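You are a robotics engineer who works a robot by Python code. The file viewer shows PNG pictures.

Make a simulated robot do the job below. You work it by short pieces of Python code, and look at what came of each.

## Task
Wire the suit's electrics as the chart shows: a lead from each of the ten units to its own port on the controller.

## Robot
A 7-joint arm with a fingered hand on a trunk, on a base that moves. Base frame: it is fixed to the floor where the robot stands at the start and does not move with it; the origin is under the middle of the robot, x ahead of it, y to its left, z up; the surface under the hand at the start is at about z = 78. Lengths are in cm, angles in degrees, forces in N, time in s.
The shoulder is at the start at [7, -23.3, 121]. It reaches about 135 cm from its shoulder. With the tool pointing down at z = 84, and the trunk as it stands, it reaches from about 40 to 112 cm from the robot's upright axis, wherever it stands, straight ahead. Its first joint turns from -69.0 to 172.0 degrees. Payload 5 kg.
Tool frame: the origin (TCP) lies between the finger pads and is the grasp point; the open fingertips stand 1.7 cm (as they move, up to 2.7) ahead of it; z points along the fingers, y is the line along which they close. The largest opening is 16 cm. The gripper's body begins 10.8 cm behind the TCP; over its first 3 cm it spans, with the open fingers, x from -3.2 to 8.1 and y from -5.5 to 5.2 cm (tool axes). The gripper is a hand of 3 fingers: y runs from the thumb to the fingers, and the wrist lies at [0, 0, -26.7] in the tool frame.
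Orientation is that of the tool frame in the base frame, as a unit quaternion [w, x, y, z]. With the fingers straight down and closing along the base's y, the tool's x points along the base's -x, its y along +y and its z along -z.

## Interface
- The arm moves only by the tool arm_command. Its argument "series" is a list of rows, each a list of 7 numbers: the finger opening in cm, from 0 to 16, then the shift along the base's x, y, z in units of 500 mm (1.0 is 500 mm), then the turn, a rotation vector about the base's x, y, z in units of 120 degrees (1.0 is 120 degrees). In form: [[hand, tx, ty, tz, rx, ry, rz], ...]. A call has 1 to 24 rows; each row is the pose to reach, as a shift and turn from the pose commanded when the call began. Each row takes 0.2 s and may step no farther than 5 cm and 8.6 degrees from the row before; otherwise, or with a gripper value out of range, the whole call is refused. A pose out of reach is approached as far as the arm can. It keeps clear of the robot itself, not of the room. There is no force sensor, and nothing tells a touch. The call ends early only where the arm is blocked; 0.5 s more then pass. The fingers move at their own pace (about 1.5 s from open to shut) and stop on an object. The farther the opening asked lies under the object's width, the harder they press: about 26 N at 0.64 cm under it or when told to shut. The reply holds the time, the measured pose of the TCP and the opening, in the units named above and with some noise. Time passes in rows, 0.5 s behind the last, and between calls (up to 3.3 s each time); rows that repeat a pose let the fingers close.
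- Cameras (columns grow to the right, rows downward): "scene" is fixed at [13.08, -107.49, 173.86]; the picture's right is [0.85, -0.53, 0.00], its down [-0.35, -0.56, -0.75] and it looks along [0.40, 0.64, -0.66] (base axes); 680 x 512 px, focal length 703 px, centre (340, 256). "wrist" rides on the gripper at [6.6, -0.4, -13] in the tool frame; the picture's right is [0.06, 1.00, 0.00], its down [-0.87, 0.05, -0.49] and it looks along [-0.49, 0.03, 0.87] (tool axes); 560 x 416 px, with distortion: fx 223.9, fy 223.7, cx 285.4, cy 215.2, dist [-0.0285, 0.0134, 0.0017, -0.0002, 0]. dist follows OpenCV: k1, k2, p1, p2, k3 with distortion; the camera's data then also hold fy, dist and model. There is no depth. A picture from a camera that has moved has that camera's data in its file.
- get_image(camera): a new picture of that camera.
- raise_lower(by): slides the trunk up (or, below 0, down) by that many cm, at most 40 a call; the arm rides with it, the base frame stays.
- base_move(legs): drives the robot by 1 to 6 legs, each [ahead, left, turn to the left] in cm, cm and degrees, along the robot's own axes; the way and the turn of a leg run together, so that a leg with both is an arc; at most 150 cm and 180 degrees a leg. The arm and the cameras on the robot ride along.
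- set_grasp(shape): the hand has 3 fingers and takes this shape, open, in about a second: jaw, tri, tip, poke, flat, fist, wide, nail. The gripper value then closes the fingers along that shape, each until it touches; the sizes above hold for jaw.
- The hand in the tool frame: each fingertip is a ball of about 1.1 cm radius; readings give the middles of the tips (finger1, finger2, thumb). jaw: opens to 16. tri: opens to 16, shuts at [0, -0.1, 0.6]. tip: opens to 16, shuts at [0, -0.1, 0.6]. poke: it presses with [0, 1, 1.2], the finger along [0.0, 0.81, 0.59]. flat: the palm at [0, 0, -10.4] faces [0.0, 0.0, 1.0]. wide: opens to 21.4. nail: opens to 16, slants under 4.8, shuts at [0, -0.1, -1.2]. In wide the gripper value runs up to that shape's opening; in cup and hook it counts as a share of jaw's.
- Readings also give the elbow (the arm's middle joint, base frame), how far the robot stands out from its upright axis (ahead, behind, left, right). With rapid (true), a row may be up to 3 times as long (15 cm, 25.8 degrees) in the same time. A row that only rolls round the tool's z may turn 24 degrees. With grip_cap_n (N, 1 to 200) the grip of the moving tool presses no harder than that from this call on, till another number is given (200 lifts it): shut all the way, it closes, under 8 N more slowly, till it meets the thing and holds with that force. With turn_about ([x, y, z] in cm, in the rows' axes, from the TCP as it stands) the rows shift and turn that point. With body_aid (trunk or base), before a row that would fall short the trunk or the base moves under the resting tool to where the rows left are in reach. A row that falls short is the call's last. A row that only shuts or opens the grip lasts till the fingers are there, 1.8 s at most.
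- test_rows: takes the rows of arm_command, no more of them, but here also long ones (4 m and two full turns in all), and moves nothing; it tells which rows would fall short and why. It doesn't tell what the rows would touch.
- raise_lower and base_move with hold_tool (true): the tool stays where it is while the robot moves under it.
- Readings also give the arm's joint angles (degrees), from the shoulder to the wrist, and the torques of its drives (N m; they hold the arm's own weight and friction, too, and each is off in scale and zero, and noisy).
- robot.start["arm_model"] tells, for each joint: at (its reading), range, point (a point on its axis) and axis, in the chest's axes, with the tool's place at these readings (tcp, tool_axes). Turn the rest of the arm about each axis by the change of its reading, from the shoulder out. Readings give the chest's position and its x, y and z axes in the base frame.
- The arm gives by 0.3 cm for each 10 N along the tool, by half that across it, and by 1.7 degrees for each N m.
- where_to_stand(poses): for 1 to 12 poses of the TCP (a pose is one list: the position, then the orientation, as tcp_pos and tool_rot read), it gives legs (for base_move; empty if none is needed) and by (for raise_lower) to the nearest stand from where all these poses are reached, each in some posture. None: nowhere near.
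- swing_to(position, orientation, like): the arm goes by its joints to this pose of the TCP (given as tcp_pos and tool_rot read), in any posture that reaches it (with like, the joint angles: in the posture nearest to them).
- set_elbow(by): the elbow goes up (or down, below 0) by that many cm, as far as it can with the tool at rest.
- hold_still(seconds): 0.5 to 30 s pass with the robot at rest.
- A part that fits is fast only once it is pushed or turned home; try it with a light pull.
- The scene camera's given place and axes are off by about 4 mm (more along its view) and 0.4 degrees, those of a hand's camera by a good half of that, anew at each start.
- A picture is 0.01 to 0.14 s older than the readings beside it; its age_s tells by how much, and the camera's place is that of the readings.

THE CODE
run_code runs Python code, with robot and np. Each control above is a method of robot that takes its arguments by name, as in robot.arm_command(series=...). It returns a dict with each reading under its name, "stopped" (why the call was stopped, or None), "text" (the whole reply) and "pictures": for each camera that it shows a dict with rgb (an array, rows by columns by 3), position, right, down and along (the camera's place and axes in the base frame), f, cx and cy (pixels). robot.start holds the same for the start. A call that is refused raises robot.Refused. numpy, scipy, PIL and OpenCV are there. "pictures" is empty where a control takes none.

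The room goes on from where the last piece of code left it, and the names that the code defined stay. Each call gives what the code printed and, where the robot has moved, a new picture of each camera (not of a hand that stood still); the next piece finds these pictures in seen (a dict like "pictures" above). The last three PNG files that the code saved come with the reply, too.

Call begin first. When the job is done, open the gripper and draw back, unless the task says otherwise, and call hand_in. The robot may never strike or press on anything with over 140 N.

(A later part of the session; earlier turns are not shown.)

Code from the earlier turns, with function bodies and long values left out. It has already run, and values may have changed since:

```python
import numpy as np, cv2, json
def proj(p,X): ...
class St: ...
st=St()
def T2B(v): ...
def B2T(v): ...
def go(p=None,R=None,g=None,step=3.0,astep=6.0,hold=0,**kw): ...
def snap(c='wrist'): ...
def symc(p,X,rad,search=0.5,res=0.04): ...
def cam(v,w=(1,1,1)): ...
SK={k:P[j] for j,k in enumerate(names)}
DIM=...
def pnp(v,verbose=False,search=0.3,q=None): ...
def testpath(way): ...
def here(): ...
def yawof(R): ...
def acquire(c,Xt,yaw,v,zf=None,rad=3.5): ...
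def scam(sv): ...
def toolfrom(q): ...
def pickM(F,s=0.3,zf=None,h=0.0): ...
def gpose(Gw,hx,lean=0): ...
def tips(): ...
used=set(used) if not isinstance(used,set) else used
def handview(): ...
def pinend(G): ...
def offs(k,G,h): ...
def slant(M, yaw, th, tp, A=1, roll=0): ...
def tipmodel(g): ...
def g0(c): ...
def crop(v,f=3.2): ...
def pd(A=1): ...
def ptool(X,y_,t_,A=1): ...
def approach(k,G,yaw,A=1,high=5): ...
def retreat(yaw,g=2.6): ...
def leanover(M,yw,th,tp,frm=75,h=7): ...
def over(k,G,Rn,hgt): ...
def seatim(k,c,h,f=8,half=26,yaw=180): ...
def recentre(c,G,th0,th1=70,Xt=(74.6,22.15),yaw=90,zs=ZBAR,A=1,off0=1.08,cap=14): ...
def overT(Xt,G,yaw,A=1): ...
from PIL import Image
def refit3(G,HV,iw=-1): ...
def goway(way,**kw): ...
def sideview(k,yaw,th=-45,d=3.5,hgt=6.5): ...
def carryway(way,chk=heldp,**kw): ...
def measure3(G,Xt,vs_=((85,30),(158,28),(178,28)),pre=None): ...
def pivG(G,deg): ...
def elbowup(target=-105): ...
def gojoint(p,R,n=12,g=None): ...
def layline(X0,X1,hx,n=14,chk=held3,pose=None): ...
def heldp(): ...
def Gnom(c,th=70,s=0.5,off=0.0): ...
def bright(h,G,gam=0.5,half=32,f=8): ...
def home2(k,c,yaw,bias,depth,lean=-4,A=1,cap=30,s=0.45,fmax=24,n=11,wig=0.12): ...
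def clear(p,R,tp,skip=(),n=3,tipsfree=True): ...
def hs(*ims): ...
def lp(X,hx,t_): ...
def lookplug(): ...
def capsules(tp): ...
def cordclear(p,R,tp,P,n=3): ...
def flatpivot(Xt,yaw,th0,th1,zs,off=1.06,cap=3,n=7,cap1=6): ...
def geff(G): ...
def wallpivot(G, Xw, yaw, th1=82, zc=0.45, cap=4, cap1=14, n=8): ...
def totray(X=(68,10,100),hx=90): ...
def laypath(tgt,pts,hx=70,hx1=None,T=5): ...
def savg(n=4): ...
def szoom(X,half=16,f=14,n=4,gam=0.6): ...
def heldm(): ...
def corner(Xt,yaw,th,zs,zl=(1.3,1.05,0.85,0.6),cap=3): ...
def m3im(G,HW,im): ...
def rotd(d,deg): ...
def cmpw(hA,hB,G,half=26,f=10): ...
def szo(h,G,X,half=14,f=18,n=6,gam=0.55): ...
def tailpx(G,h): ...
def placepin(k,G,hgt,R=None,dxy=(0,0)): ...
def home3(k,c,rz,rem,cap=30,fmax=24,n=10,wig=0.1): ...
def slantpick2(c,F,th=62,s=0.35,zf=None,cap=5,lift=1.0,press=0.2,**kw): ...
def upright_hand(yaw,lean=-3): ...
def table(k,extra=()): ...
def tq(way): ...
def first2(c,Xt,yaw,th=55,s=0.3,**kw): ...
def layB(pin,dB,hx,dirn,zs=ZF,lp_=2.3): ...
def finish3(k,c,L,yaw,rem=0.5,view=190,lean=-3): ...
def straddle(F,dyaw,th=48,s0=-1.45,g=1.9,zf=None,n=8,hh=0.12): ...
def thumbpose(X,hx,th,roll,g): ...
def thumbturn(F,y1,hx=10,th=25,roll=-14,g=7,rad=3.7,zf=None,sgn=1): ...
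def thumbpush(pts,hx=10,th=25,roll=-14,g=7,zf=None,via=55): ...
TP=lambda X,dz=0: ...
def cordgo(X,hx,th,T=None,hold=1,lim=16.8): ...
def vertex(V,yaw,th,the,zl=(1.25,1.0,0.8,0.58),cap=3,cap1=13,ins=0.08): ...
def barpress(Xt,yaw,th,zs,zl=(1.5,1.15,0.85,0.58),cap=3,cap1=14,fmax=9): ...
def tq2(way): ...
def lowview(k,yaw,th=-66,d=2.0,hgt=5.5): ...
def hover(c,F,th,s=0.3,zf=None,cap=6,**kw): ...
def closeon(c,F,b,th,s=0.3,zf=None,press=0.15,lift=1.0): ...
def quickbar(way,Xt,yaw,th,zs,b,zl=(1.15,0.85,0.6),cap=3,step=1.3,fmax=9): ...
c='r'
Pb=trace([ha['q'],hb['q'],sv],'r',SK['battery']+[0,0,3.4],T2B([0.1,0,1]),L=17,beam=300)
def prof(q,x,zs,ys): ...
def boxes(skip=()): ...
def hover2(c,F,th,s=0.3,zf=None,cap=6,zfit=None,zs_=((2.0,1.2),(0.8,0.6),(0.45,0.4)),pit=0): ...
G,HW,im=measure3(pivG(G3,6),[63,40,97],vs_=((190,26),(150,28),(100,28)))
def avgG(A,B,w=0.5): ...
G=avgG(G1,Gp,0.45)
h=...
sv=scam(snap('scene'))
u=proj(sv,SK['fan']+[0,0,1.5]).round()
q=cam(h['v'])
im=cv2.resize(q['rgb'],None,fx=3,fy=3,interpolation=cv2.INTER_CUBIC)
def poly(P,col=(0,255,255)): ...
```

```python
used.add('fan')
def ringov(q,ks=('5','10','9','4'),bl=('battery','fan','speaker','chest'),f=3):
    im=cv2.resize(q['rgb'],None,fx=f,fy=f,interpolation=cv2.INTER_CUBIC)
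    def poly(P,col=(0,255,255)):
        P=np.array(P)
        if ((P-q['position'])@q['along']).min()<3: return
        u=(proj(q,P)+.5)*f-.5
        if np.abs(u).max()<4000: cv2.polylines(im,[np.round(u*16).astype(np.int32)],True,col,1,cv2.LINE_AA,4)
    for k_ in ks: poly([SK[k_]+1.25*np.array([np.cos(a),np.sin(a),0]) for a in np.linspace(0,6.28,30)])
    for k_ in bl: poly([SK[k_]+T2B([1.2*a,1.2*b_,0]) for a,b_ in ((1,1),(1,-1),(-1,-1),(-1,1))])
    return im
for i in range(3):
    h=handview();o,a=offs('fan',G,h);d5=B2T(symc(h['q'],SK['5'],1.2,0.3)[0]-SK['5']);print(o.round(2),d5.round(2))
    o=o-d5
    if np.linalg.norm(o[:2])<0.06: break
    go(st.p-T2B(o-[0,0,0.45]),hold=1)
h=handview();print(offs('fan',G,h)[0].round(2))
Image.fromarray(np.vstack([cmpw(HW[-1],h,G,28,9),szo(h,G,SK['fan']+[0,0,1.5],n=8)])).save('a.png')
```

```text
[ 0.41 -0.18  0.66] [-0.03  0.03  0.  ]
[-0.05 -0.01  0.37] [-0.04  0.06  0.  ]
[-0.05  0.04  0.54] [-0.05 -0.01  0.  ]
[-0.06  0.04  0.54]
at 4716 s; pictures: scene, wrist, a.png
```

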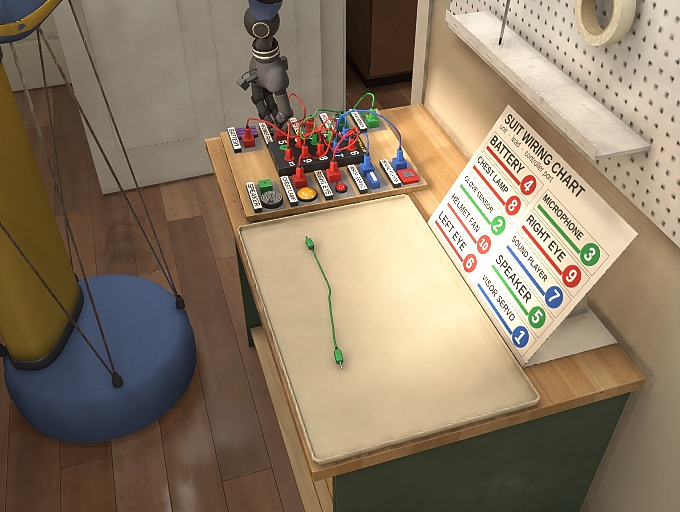

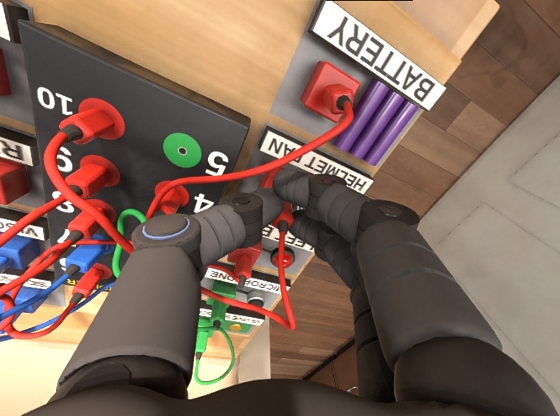

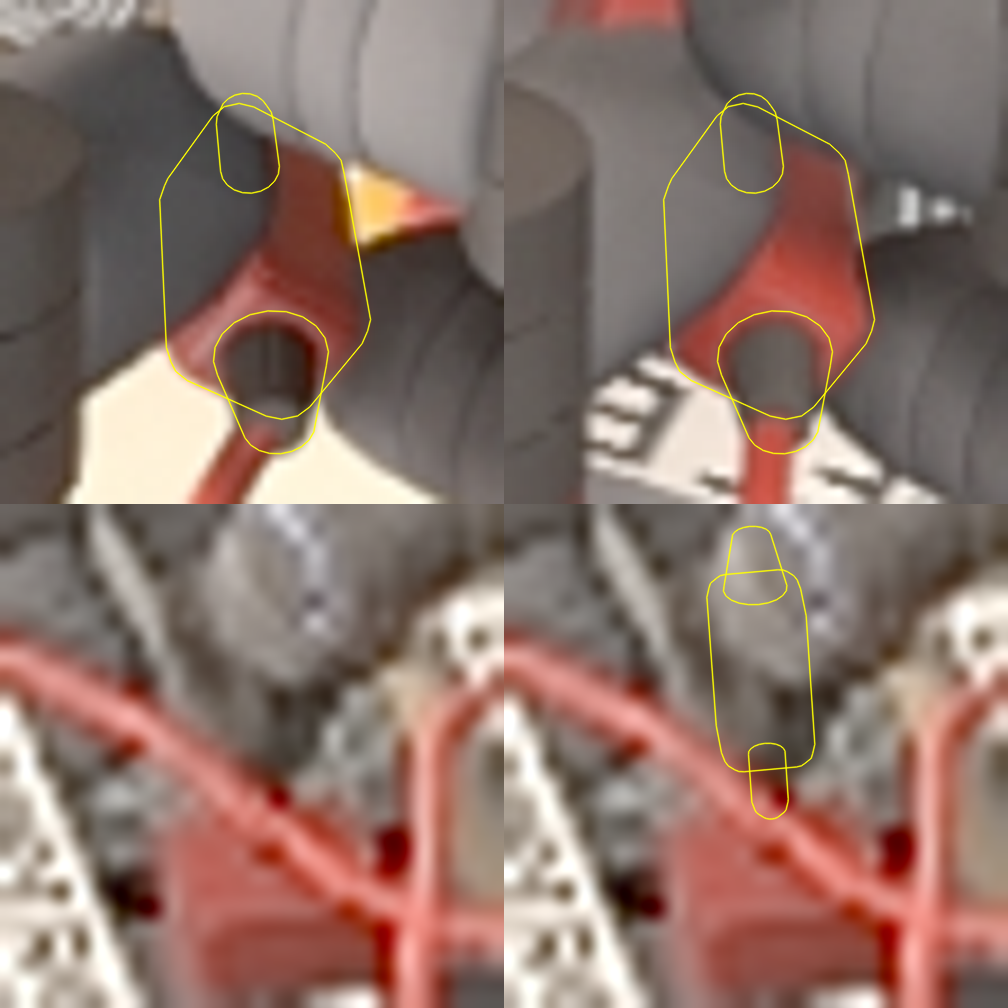

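```python
L,z0=push2('fan',G,0.6,fmax=8,step=0.2,dxy=(-0.04,0.0))
Image.fromarray(np.vstack([cmpw(h,L[-1],G,28,9),szo(L[-1],G,SK['fan']+[0,0,1.5],n=6)])).save('a.png')
```

```text
cmd 0.15 depth 0.16 xy [-0.06 -0.02] F [-1.2  0.   0.7] pd 3.01
cmd 0.35 depth 0.32 xy [-0.02  0.02] F [ 0.1 -0.5  0.8] pd 2.96
cmd 0.55 depth 0.38 xy [-0.06  0.06] F [-0.2  1.1  0.3] pd 2.86
cmd 0.75 depth 0.64 xy [-0.07  0.07] F [-0.4  1.1  3. ] pd 2.86
at 4721 s; pictures: scene, wrist, a.png
```

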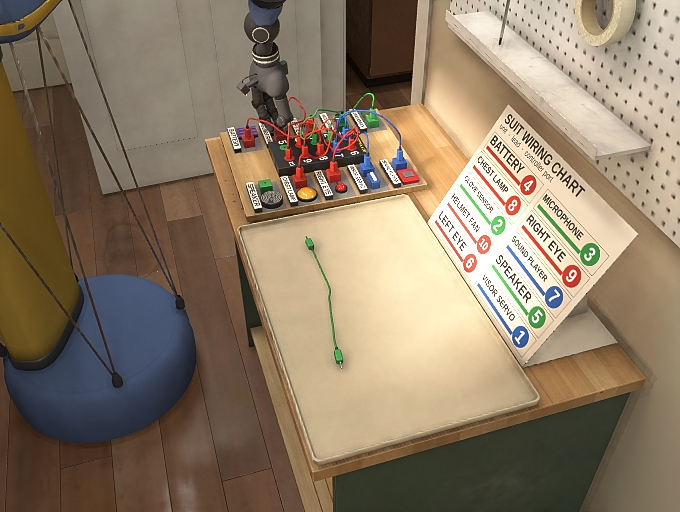

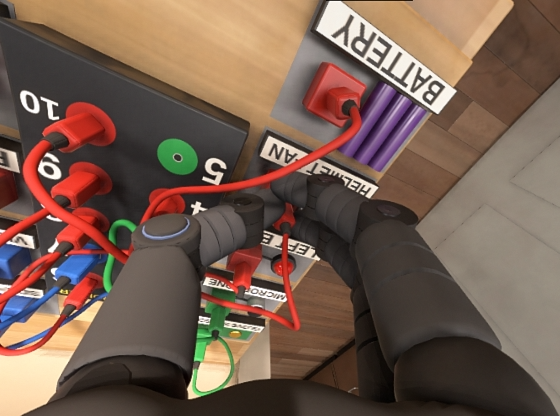

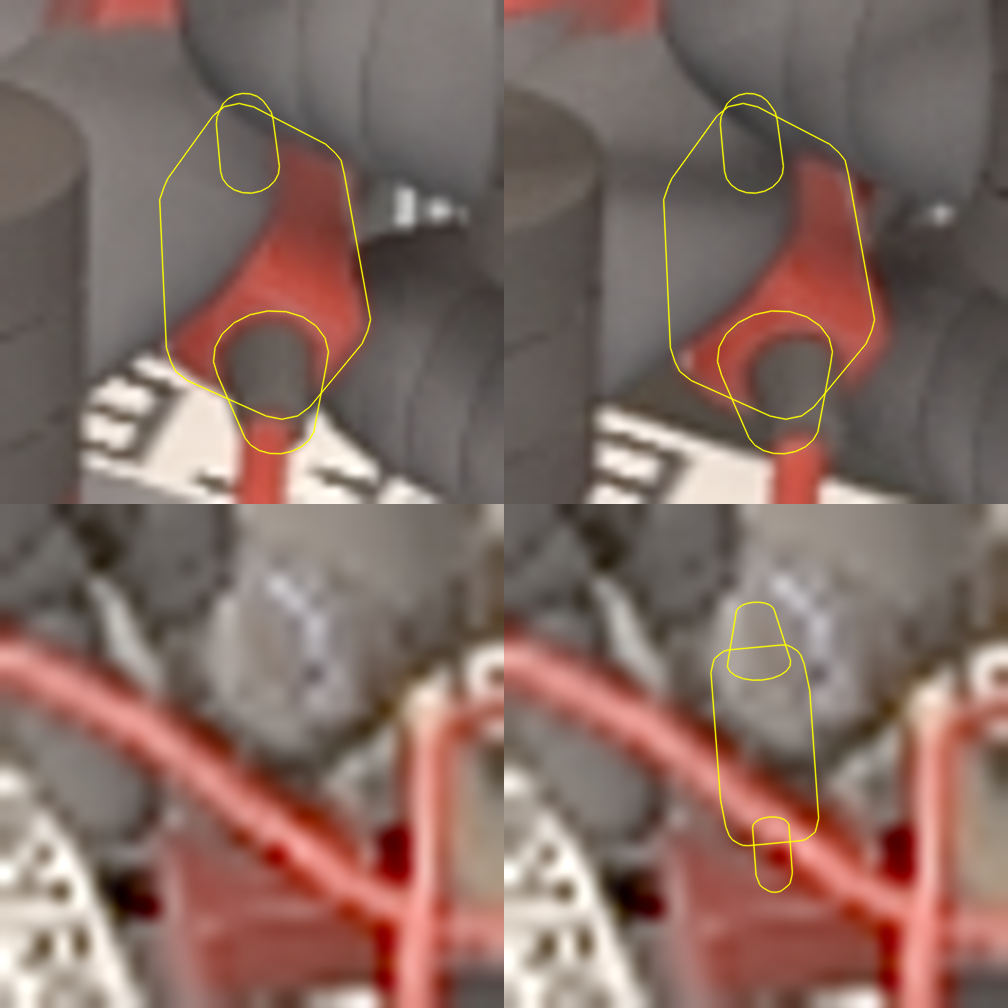

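```python
rz=L[0]['v']['read']
h,im=home3('fan',c,rz,0.5);Image.fromarray(im).save('b.png')
retreat(135,g=g0(c)+1.2);go(st.p+[0,0,2])
h=sideview('fan',130,th=-42,d=3,hgt=8);Image.fromarray(seatim('fan',c,h)).save('a.png')
```

```text
[[1.47, -0.08, 0.41], [-1.43, 1.46, 0.72], [0.01, -1.0, 0.45]] 2.86 grip F [-1. -0.  7.]
0.3/0.17/7N(-1,-0)pd2.86 0.6/0.50/4N(-1,-0)pd2.77 0.9/0.57/9N(-0,-2)pd2.76 1.2/0.75/16N(-1,-2)pd2.73 1.5/0.76/16N(0,-2)pd2.73 1.8/1.02/24N(-1,-4)pd2.73
would fall short: row 1 (row 1: joint 2, 5 at its end (1 is at the shoulder); short by 0.1 cm and 6.0 degrees; the last pose is in reach with the trunk moved by 5.0 cm; with body_aid the robot looks for a place from which the rows are in reach)
fingertips at the last pose, as now bent (base frame): [[78.6, 32.9, 88.1], [80.6, 31.6, 89.9], [76.6, 29.4, 90.2]]
Traceback (most recent call last):
  File "code572", line 4, in <module>
    h=sideview('fan',130,th=-42,d=3,hgt=8);Image.fromarray(seatim('fan',c,h)).save('a.png')
  File "code314", line 2, in sideview
    p,R=slant(SK[k]+T2B([d*np.cos(np.radians(yaw+10)),d*np.sin(np.radians(yaw+10)),hgt]),yaw,th,tipmodel(1));assert testpath([(p,R)]);go(p,R,g=3,hold=1);return handview()
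                                                                                                                    ~~~~~~~~^^^^^^^^^
AssertionError
at 4742 s; pictures: scene, wrist, b.png
```

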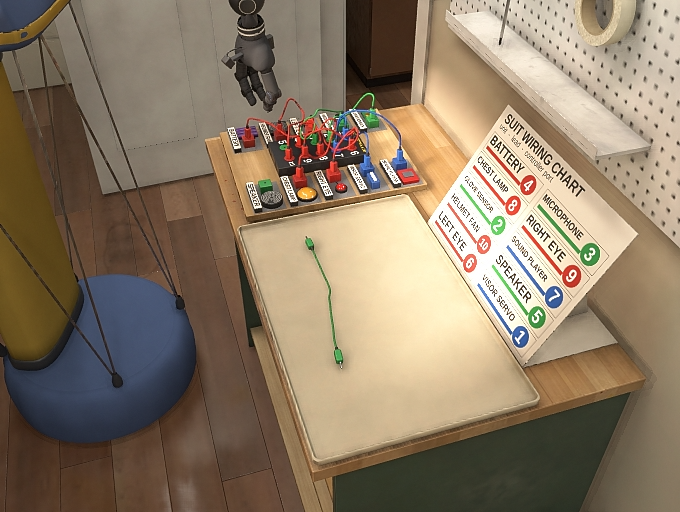

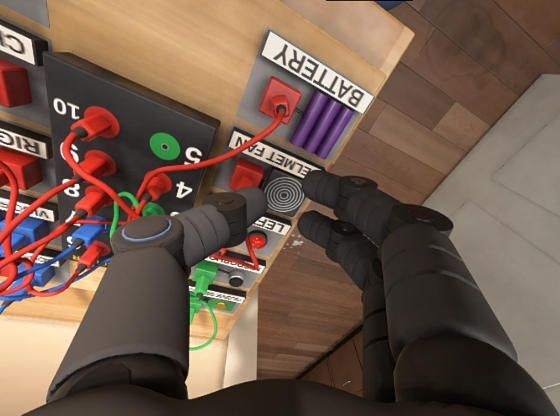

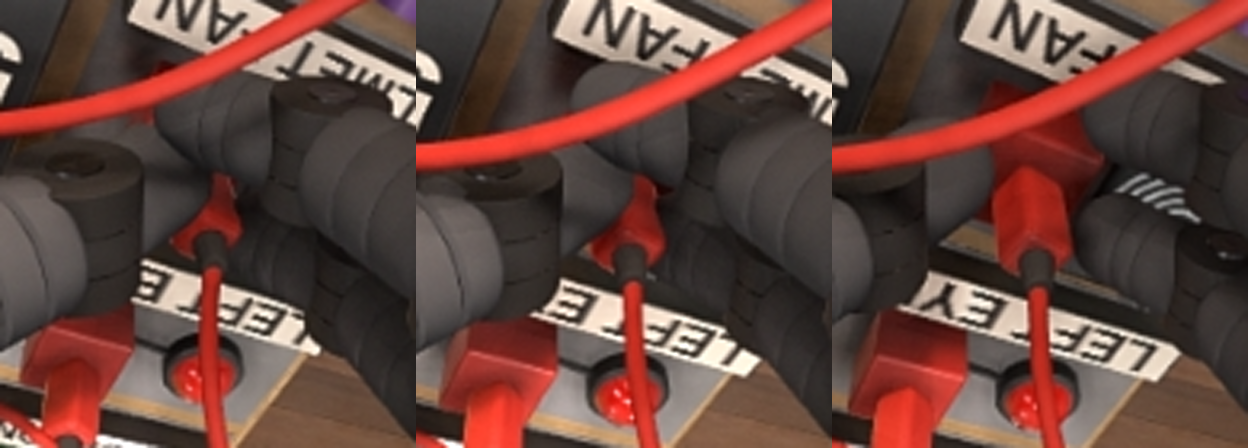

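```python
def svpose(k,yaw,th,d,hgt): return slant(SK[k]+T2B([d*np.cos(np.radians(yaw+10)),d*np.sin(np.radians(yaw+10)),hgt]),yaw,th,tipmodel(1))
import io,contextlib
def quiet_ok(way):
    with contextlib.redirect_stdout(io.StringIO()): return testpath(way)
for yw,th in ((130,-35),(145,-40),(160,-42),(175,-42),(195,-42),(210,-42)):
    p,R=svpose('fan',yw,th,3,9);print(yw,th,quiet_ok([(p,R)]),cordclear(p,R,tipmodel(3),Pb,1),clear(p,R,tipmodel(3),n=1))
```

```text
130 -35 True [(3.02, 'thtip', 5, 3.7)] [(5.2, 'f1tip', 'rel_fan')]
145 -40 True [(2.83, 'thtip', 6, 3.8)] [(4.93, 'f1tip', 'rel_fan')]
160 -42 True [(2.88, 'thtip', 7, 4.0)] [(3.98, 'f1tip', 'rel_battery')]
175 -42 True [(1.75, 'f1tip', 4, 1.5)] [(3.23, 'f1tip', 'rel_battery')]
195 -42 True [(0.43, 'f1tip', 5, 1.4)] [(2.97, 'f1tip', 'rel_battery')]
210 -42 True [(0.28, 'f1tip', 6, 1.5)] [(3.2, 'f1j', 'rel_battery')]
at 4742 s; pictures: scene, wrist
```

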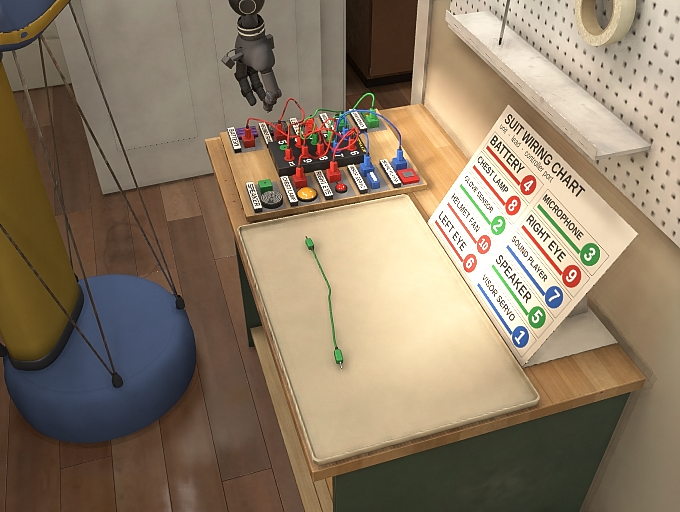

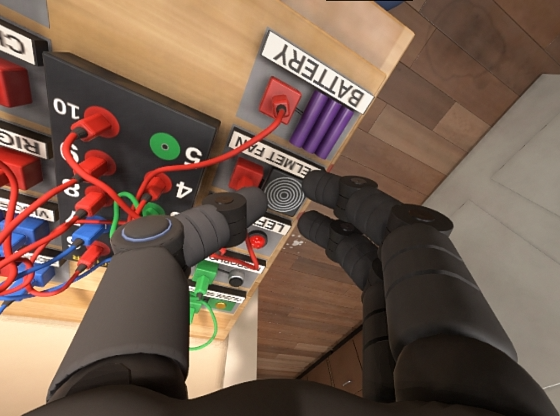

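```python
goway([svpose('fan',150,-41,3,8)],g=3,hold=1);h=handview()
im=seatim('fan',c,h);u=proj(h['q'],SK['fan']).astype(int);ro=ringov(h['q'],bl=('fan','leye','battery'),f=8)[(u[1]-30)*8:(u[1]+74)*8,(u[0]-60)*8:(u[0]+44)*8]
Image.fromarray(np.hstack([im,ro])).save('a.png')
```

```text
gap 0.04 roll -10 n [53] mad 0.15 sc 33
at 4745 s; pictures: scene, wrist, a.png
```

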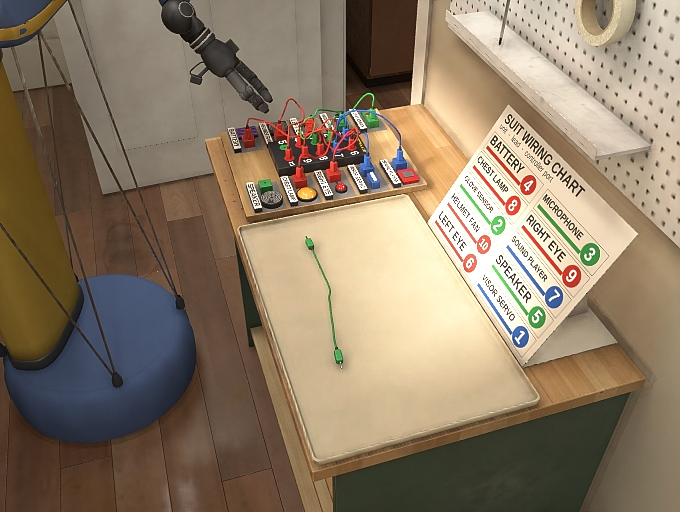

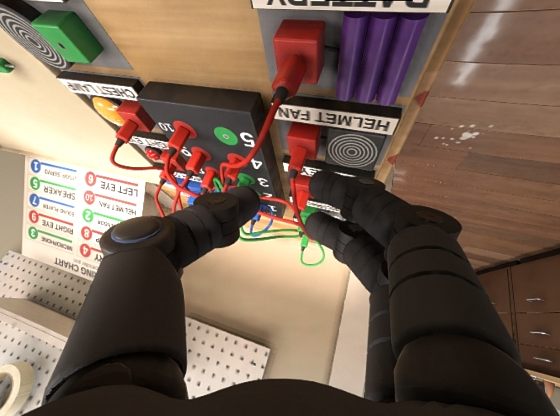

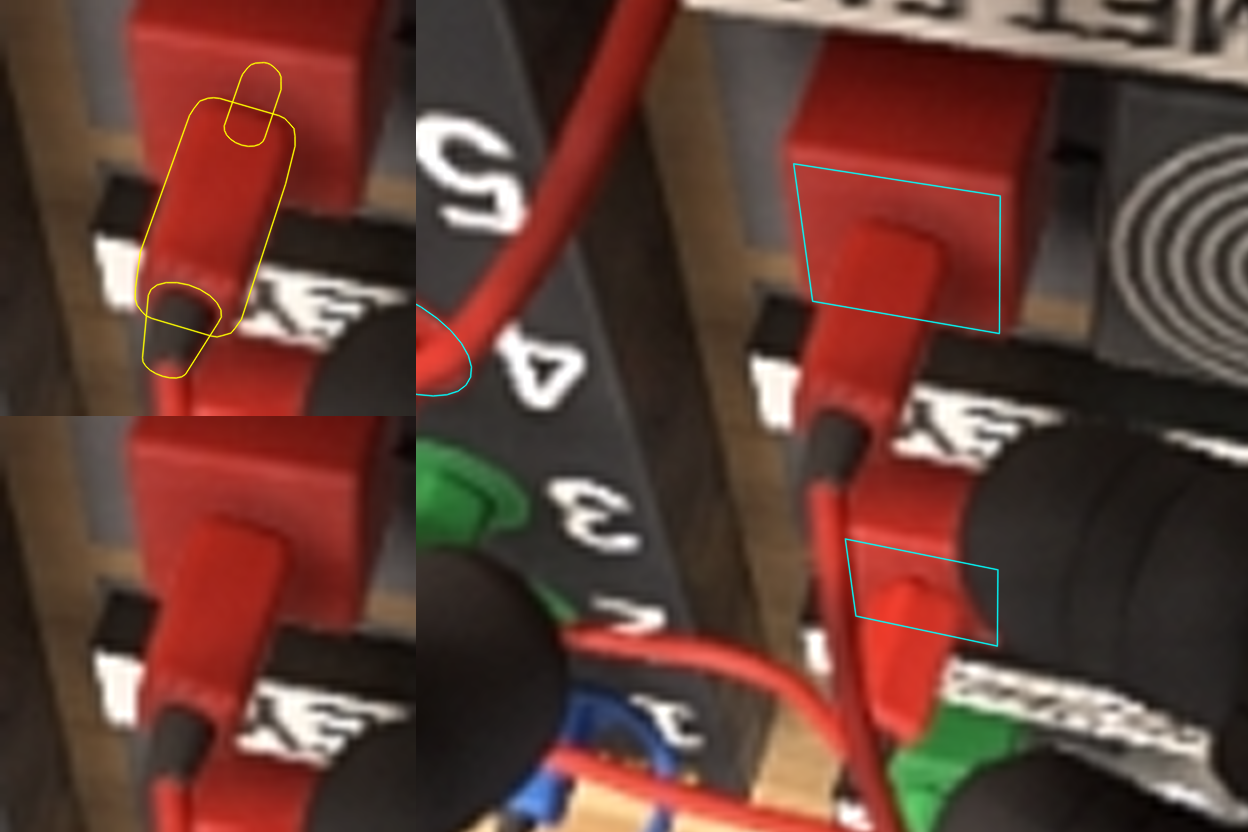

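```python
c='g';print(DIM['g'],g0('g'))
goway([(st.p+[0,0,6],st.R),gpose(T2B([62,38,101]),150),gpose(T2B([64,15,100]),115),gpose(T2B([66,4,91]),88),gpose(T2B([66.3,4,87]),86)],g=2.2,hold=0)
go(hold=1);v=here();F=acquire(c,np.array([66.8,9.]),85,v)
tp=tipmodel(1.6);print(clear(*slant(pickM(F,0.3),yawof(F['R']),55,tp),tp))
leanover(pickM(F,0.3),yawof(F['R']),55,tp)
F,b,v=hover(c,F,55);Image.fromarray(crop(v)).save('a.png')
```

```text
{'w': 1.275, 'h': 1.275, 'L': 2.555, 'rr': 0.28, 'lp': 1.4, 'rp': 0.175, 'lr': 0.8, 'r0': 0.43, 'r1': 0.26} 0.9245852995252819
c [66.724  8.801 79.15 ] yaw 92.8 pitch -0.7 roll 1.0 n [135] mad 0.06
[(0.31, 'thj', 'tray'), (0.46, 'thmid', 'tray'), (1.37, 'f2j', 'tray')]
c [66.735  8.752 79.145] yaw 92.3 pitch -1.6 roll -0.5 n [116] mad 0.07
bias [-0.04 -0.02 -0.02] lat 0.07 along 0.09 up 1.88 rot [ 0.  -0.  -0.1] [[1.49, 1.79, 0.57], [-1.53, 1.88, 0.77], [-0.02, -2.01, 0.48]]
c [66.818  8.687 79.145] yaw 92.8 pitch 0.1 roll -0.7 n [108] mad 0.05
bias [ 0.02 -0.05 -0.08] lat 0.02 along 0.04 up 0.72 rot [-0.1  0.1 -0. ] [[1.49, 1.79, 0.57], [-1.53, 1.88, 0.77], [-0.02, -2.01, 0.48]]
c [66.855  8.686 79.152] yaw 92.7 pitch 0.4 roll 0.1 n [109] mad 0.07
bias [ 0.12 -0.04 -0.05] lat -0.06 along 0.01 up 0.40 rot [-0.   0.1  0. ] [[1.49, 1.79, 0.57], [-1.53, 1.88, 0.77], [-0.02, -2.01, 0.48]]
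at 4764 s; pictures: scene, wrist, a.png
```

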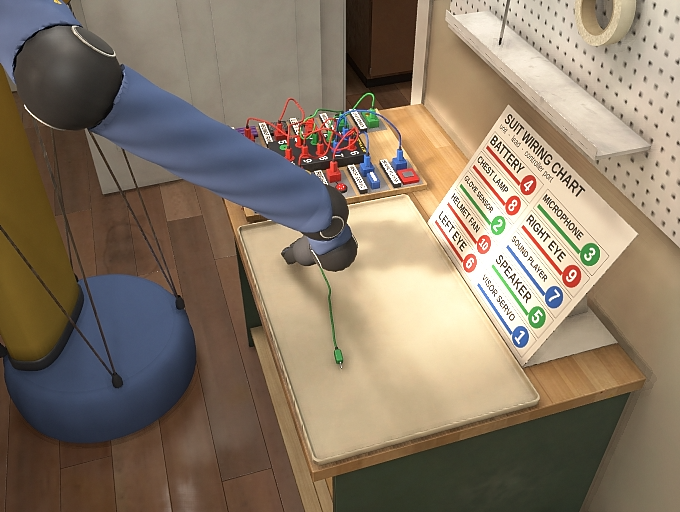

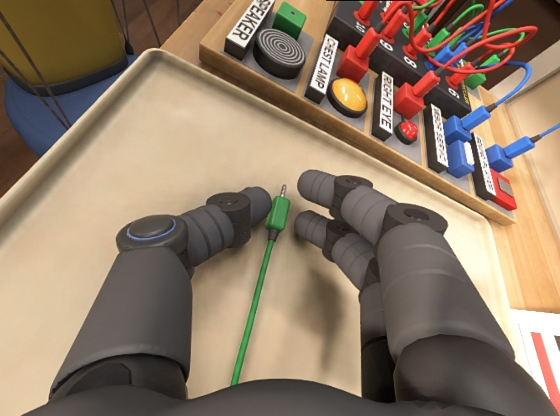

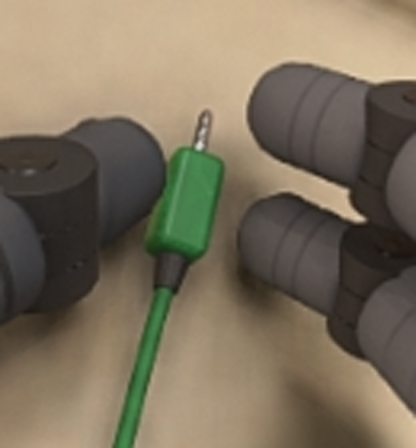

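```python
G,im0=closeon(c,F,b,55);Image.fromarray(im0).save('b.png');assert pd()>3.0
carryway([ptool([68,11,83],92,55)],step=1.3)
G,im=recentre(c,G,55,68);print(geff(G));Image.fromarray(im).save('a.png')
```

```text
F [-2.   1.4  9.6] h [2.93 1.21 1.23] [[1.59, 0.68, 0.57], [-1.54, 1.55, 0.66], [0.03, -0.97, 0.32]] 2.99
[[1.53, 0.81, 0.54], [-1.44, 1.46, 0.68], [0.02, -1.43, 0.54]] 3.24 th_eff 54 yaw -2 s 0.17 off -0.42
F [2.1 3.2 0.2] tips h [2.81 0.56 0.64] 3.11
c [74.988 22.372 81.738] yaw 70.7 pitch -0.2 roll 0.0 n [10] mad 0.08
c [-0.78  0.46  0.89] ax [0.18 0.42 0.89] phi 12 x [ 0.54 -0.8   0.27] tip [-0.31  1.51  3.11] n [10] mad 0.08
[[1.53, 0.46, 0.52], [-1.48, 1.41, 0.64], [-0.03, -1.07, 0.4]] 2.88
th_eff 67 yaw 20 s 0.44 off -0.02
at 4782 s; pictures: scene, wrist, b.png, a.png
```

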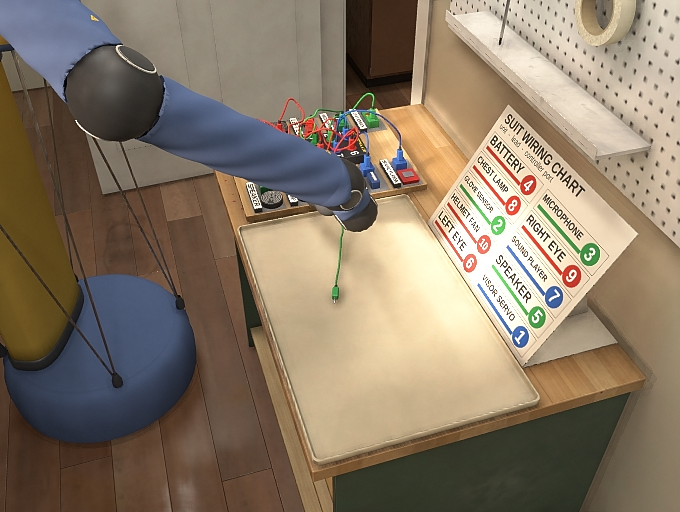

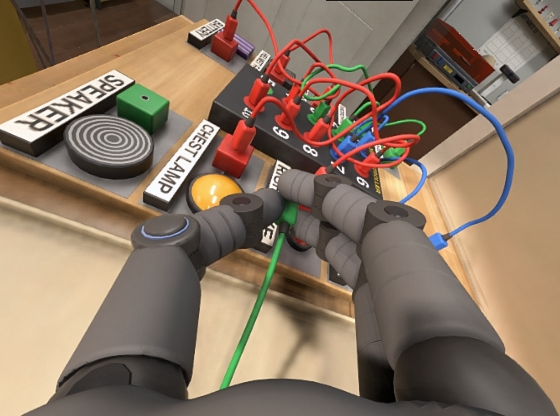

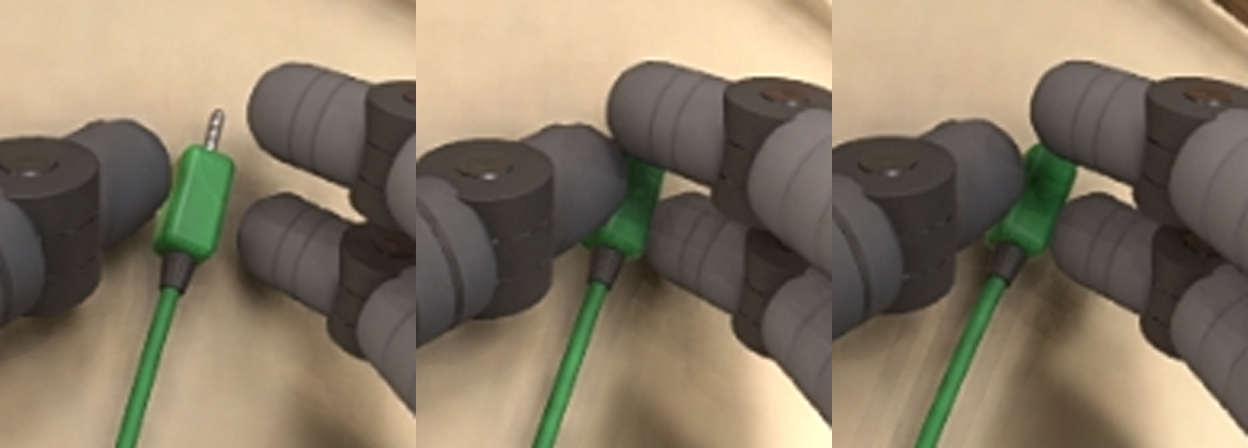

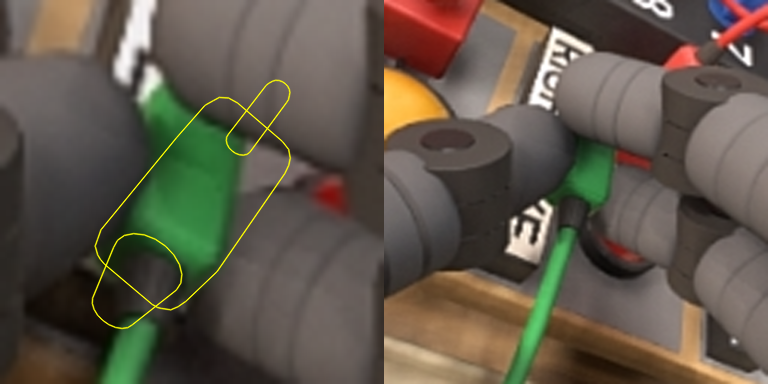

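```python
carryway([ptool([73,17,86.5],92,35)],step=1.3)
G,HW,im=measure3(Gnom(c,66,0.3),[72,13,84.6],vs_=((150,28),(125,28),(98,28)));print(geff(G));Image.fromarray(m3im(G,HW,im)).save('a.png')
```

```text
[[1.5, 0.53, 0.45], [-1.48, 1.41, 0.64], [-0.03, -1.07, 0.4]]
[[1.5, 0.53, 0.45], [-1.48, 1.41, 0.64], [-0.03, -1.07, 0.4]]
[[1.5, 0.53, 0.45], [-1.48, 1.41, 0.64], [-0.03, -1.07, 0.4]]
c [-0.6   0.35  0.99] ax [0.5  0.21 0.84] phi 31 x [ 0.5  -0.86 -0.09] tip [0.65 0.87 3.09] n [20, 36, 59, 22] mad 0.09
c [-0.6   0.35  0.99] ax [0.5  0.21 0.84] phi 31 x [ 0.5  -0.86 -0.09] tip [0.66 0.87 3.09] n [20, 36, 59, 22] mad 0.08
pin offsets [(np.float64(0.15), 107), (np.float64(-0.05), 113), (np.float64(-0.08), 56)]
pinfix c [-0.64  0.14  1.06] ax [0.49 0.16 0.85] phi 30 x [ 0.48 -0.87 -0.12] tip [0.6  0.55 3.2 ] n [20, 36, 59, 22] mad 0.08
th_eff 59 yaw -2 s 0.52 off -0.20
at 4793 s; pictures: scene, wrist, a.png
```

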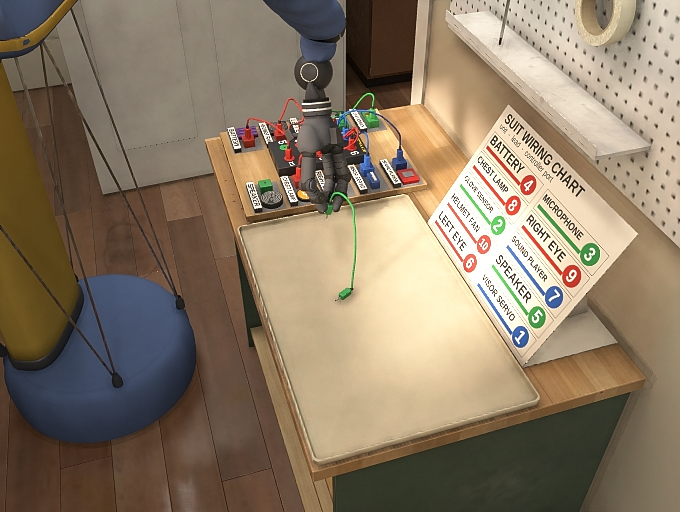

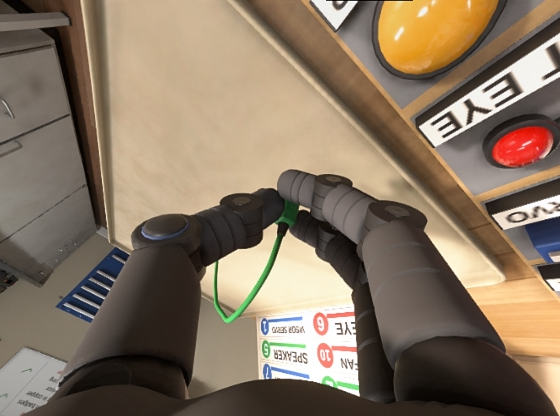

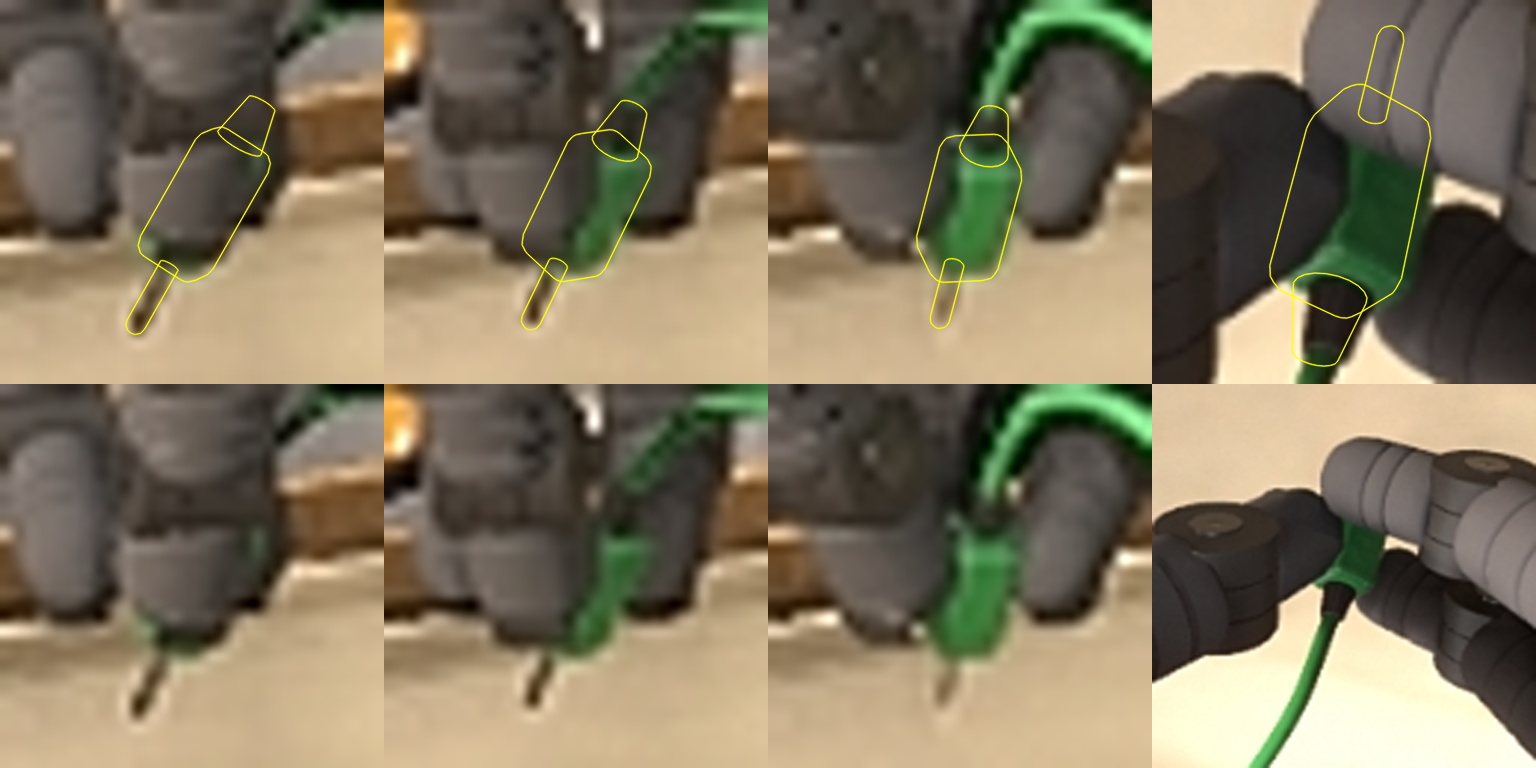

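```python
G=avgG(refit3(G,HW),G,0.5)
G3,im=wallpivot(G,(74.6,21.2,81.1),90,th1=86,cap=5,cap1=15,zc=0.55);Image.fromarray(im).save('b.png');print(geff(G3))
G,HW,im=measure3(pivG(G3,5),[71,12.5,84.4],vs_=((195,26),(148,28),(98,28)));print(geff(G));Image.fromarray(m3im(G,HW,im)).save('a.png')
```

```text
c [-0.6   0.35  0.99] ax [0.5  0.21 0.84] phi 31 x [ 0.5  -0.86 -0.09] tip [0.66 0.86 3.09] n [19, 36, 59, 22] mad 0.08
[(1.14, 'f1tip', 'bar74'), (2.05, 'f1tip', 'lamp'), (2.17, 'f2tip', 'bar74')] [(1.54, 'f1tip', 'bar74'), (1.6, 'f2tip', 'bar74'), (1.6, 'thtip', 'bar74')]
[ 0.9 -0.5 -1. ] [[1.47, 0.59, 0.46], [-1.55, 1.29, 0.69], [-0.02, -1.28, 0.47]] 3.00
[[1.59, 0.5, 0.41], [-1.55, 1.29, 0.69], [0.01, -1.08, 0.41]] 2.85
th_eff 86 yaw -1 s 0.48 off -0.08
[[1.43, 0.37, 0.35], [-1.55, 1.29, 0.69], [0.01, -1.08, 0.41]]
[[1.43, 0.37, 0.35], [-1.55, 1.29, 0.69], [0.01, -1.08, 0.41]]
[[1.43, 0.37, 0.35], [-1.55, 1.29, 0.69], [0.01, -1.08, 0.41]]
c [-0.8   0.13  1.1 ] ax [ 0.19 -0.03  0.98] phi 11 x [ 0.54 -0.83 -0.13] tip [-0.32  0.05  3.55] n [41, 29, 67, 16] mad 0.15
c [-0.79  0.13  1.09] ax [ 0.2  -0.03  0.98] phi 12 x [ 0.54 -0.83 -0.14] tip [-0.28  0.06  3.54] n [41, 30, 66, 17] mad 0.14
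pin offsets [(np.float64(0.01), 79), (np.float64(-0.01), 88), (np.float64(0.02), 89)]
pinfix c [-0.8   0.14  1.09] ax [ 0.2  -0.03  0.98] phi 12 x [ 0.54 -0.83 -0.14] tip [-0.29  0.07  3.54] n [41, 30, 66, 17] mad 0.14
th_eff 81 yaw -2 s 0.53 off -0.09
at 4816 s; pictures: scene, wrist, b.png, a.png
```

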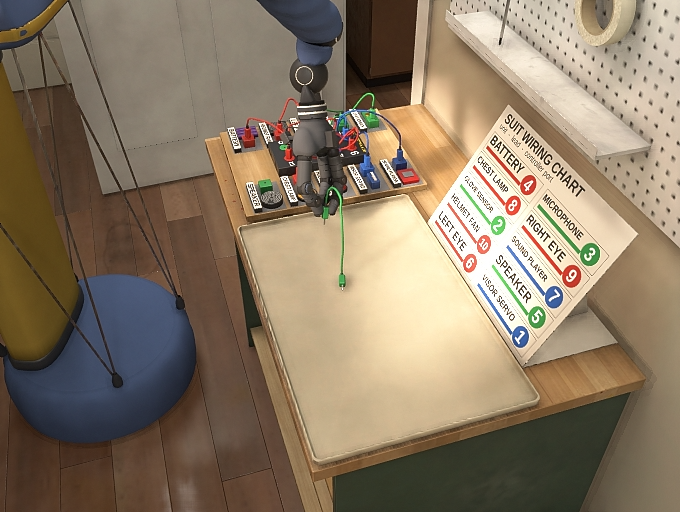

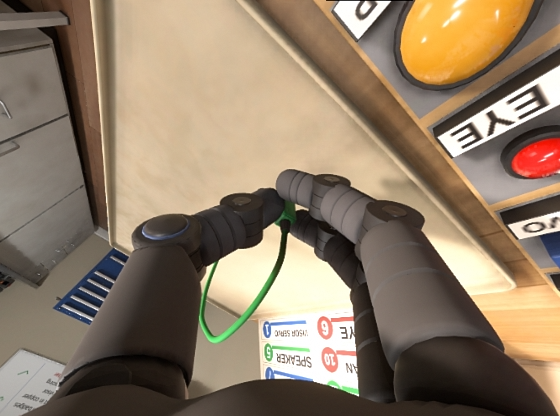

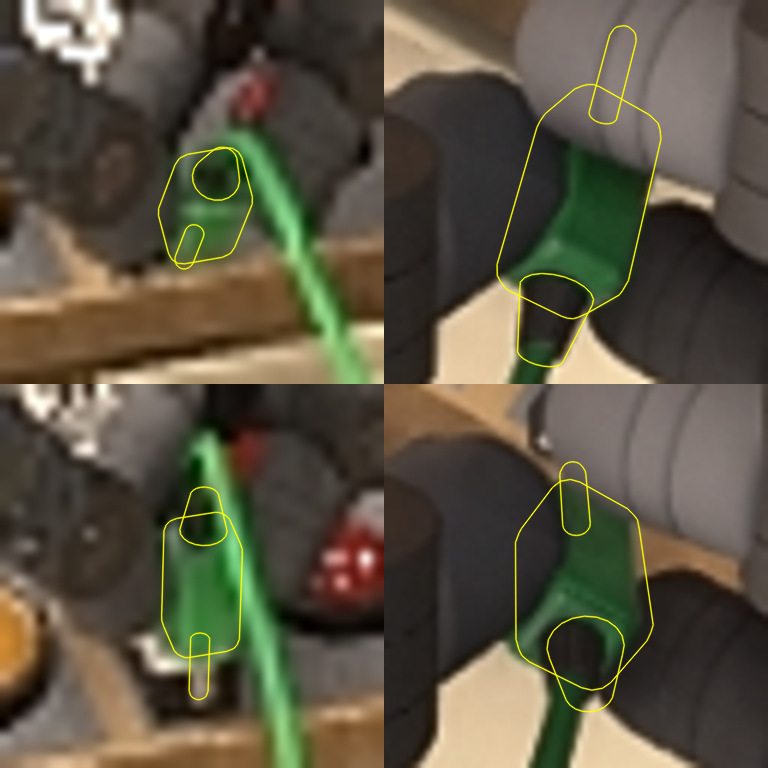

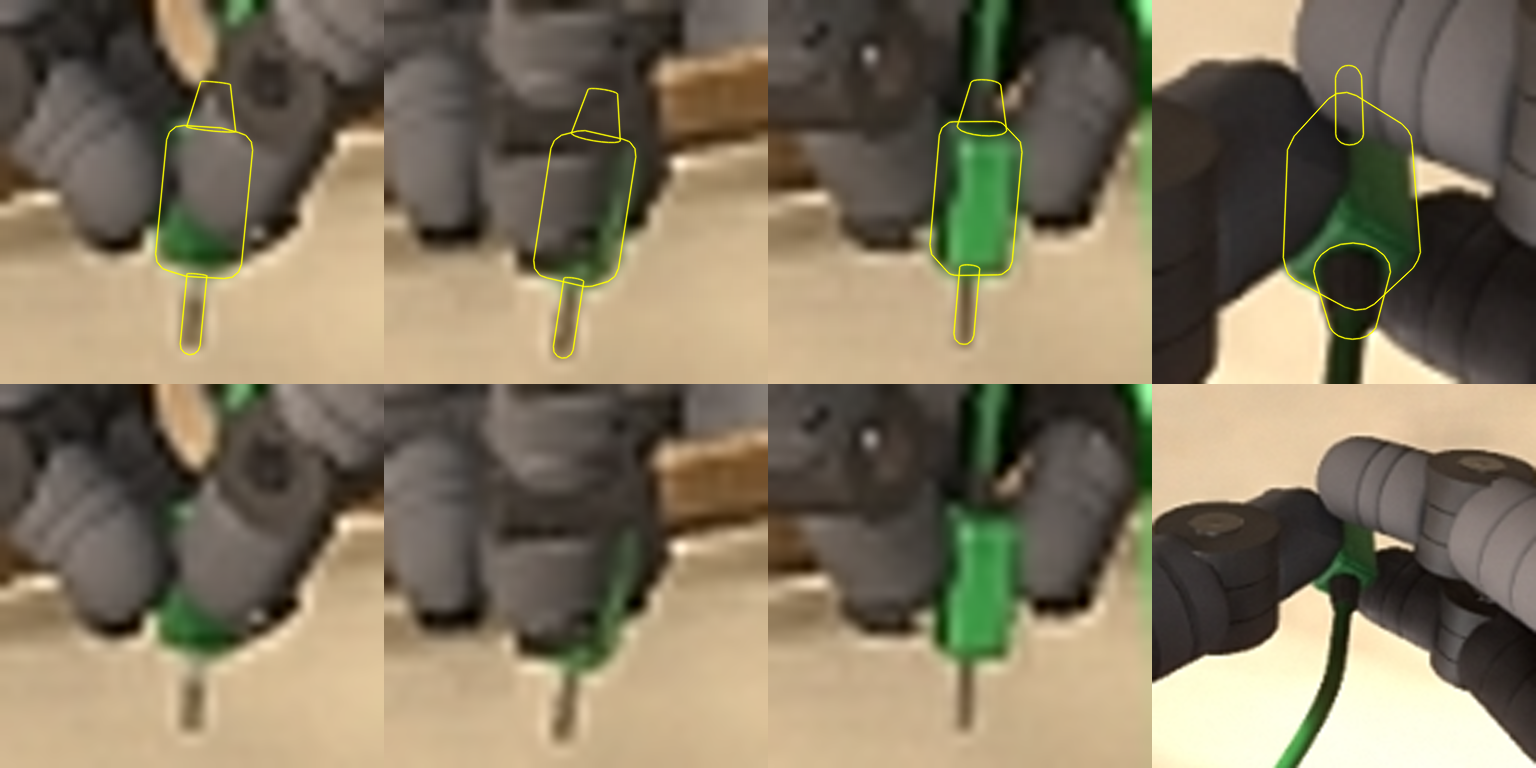

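```python
used.add('speaker')
tp=np.array(tips());print(clear(*over('speaker',G,ptool([0,0,0],105,0)[1],-1.4),tp,skip=('speaker',)))
carryway([overT([62,17,84],G,102),overT([61,24,84.3],G,105)],step=1.3,astep=5)
h=approach('speaker',G,105,high=1.8);print(pnp(h['v'])[1])
Image.fromarray(np.vstack([cmpw(HW[-1],h,G,28,9),szo(h,G,SK['speaker']+[0,0,1.5],n=8)])).save('a.png');Image.fromarray(ringov(h['q'],f=2)).save('b.png')
```

```text
[(0.62, 'f1tip', 'blk_speaker'), (0.69, 'thtip', 'blk_speaker'), (0.78, 'f2tip', 'blk_speaker')]
off [ 0.   -0.14  0.65] ax [ 0. -0. -1.] [[1.43, 0.37, 0.35], [-1.55, 1.29, 0.69], [-0.02, -1.07, 0.5]]
off [ 0.01 -0.03  0.42] ax [ 0. -0. -1.] [[1.43, 0.37, 0.35], [-1.55, 1.29, 0.69], [-0.02, -1.07, 0.5]]
['5']
at 4824 s; pictures: scene, wrist, a.png, b.png
```

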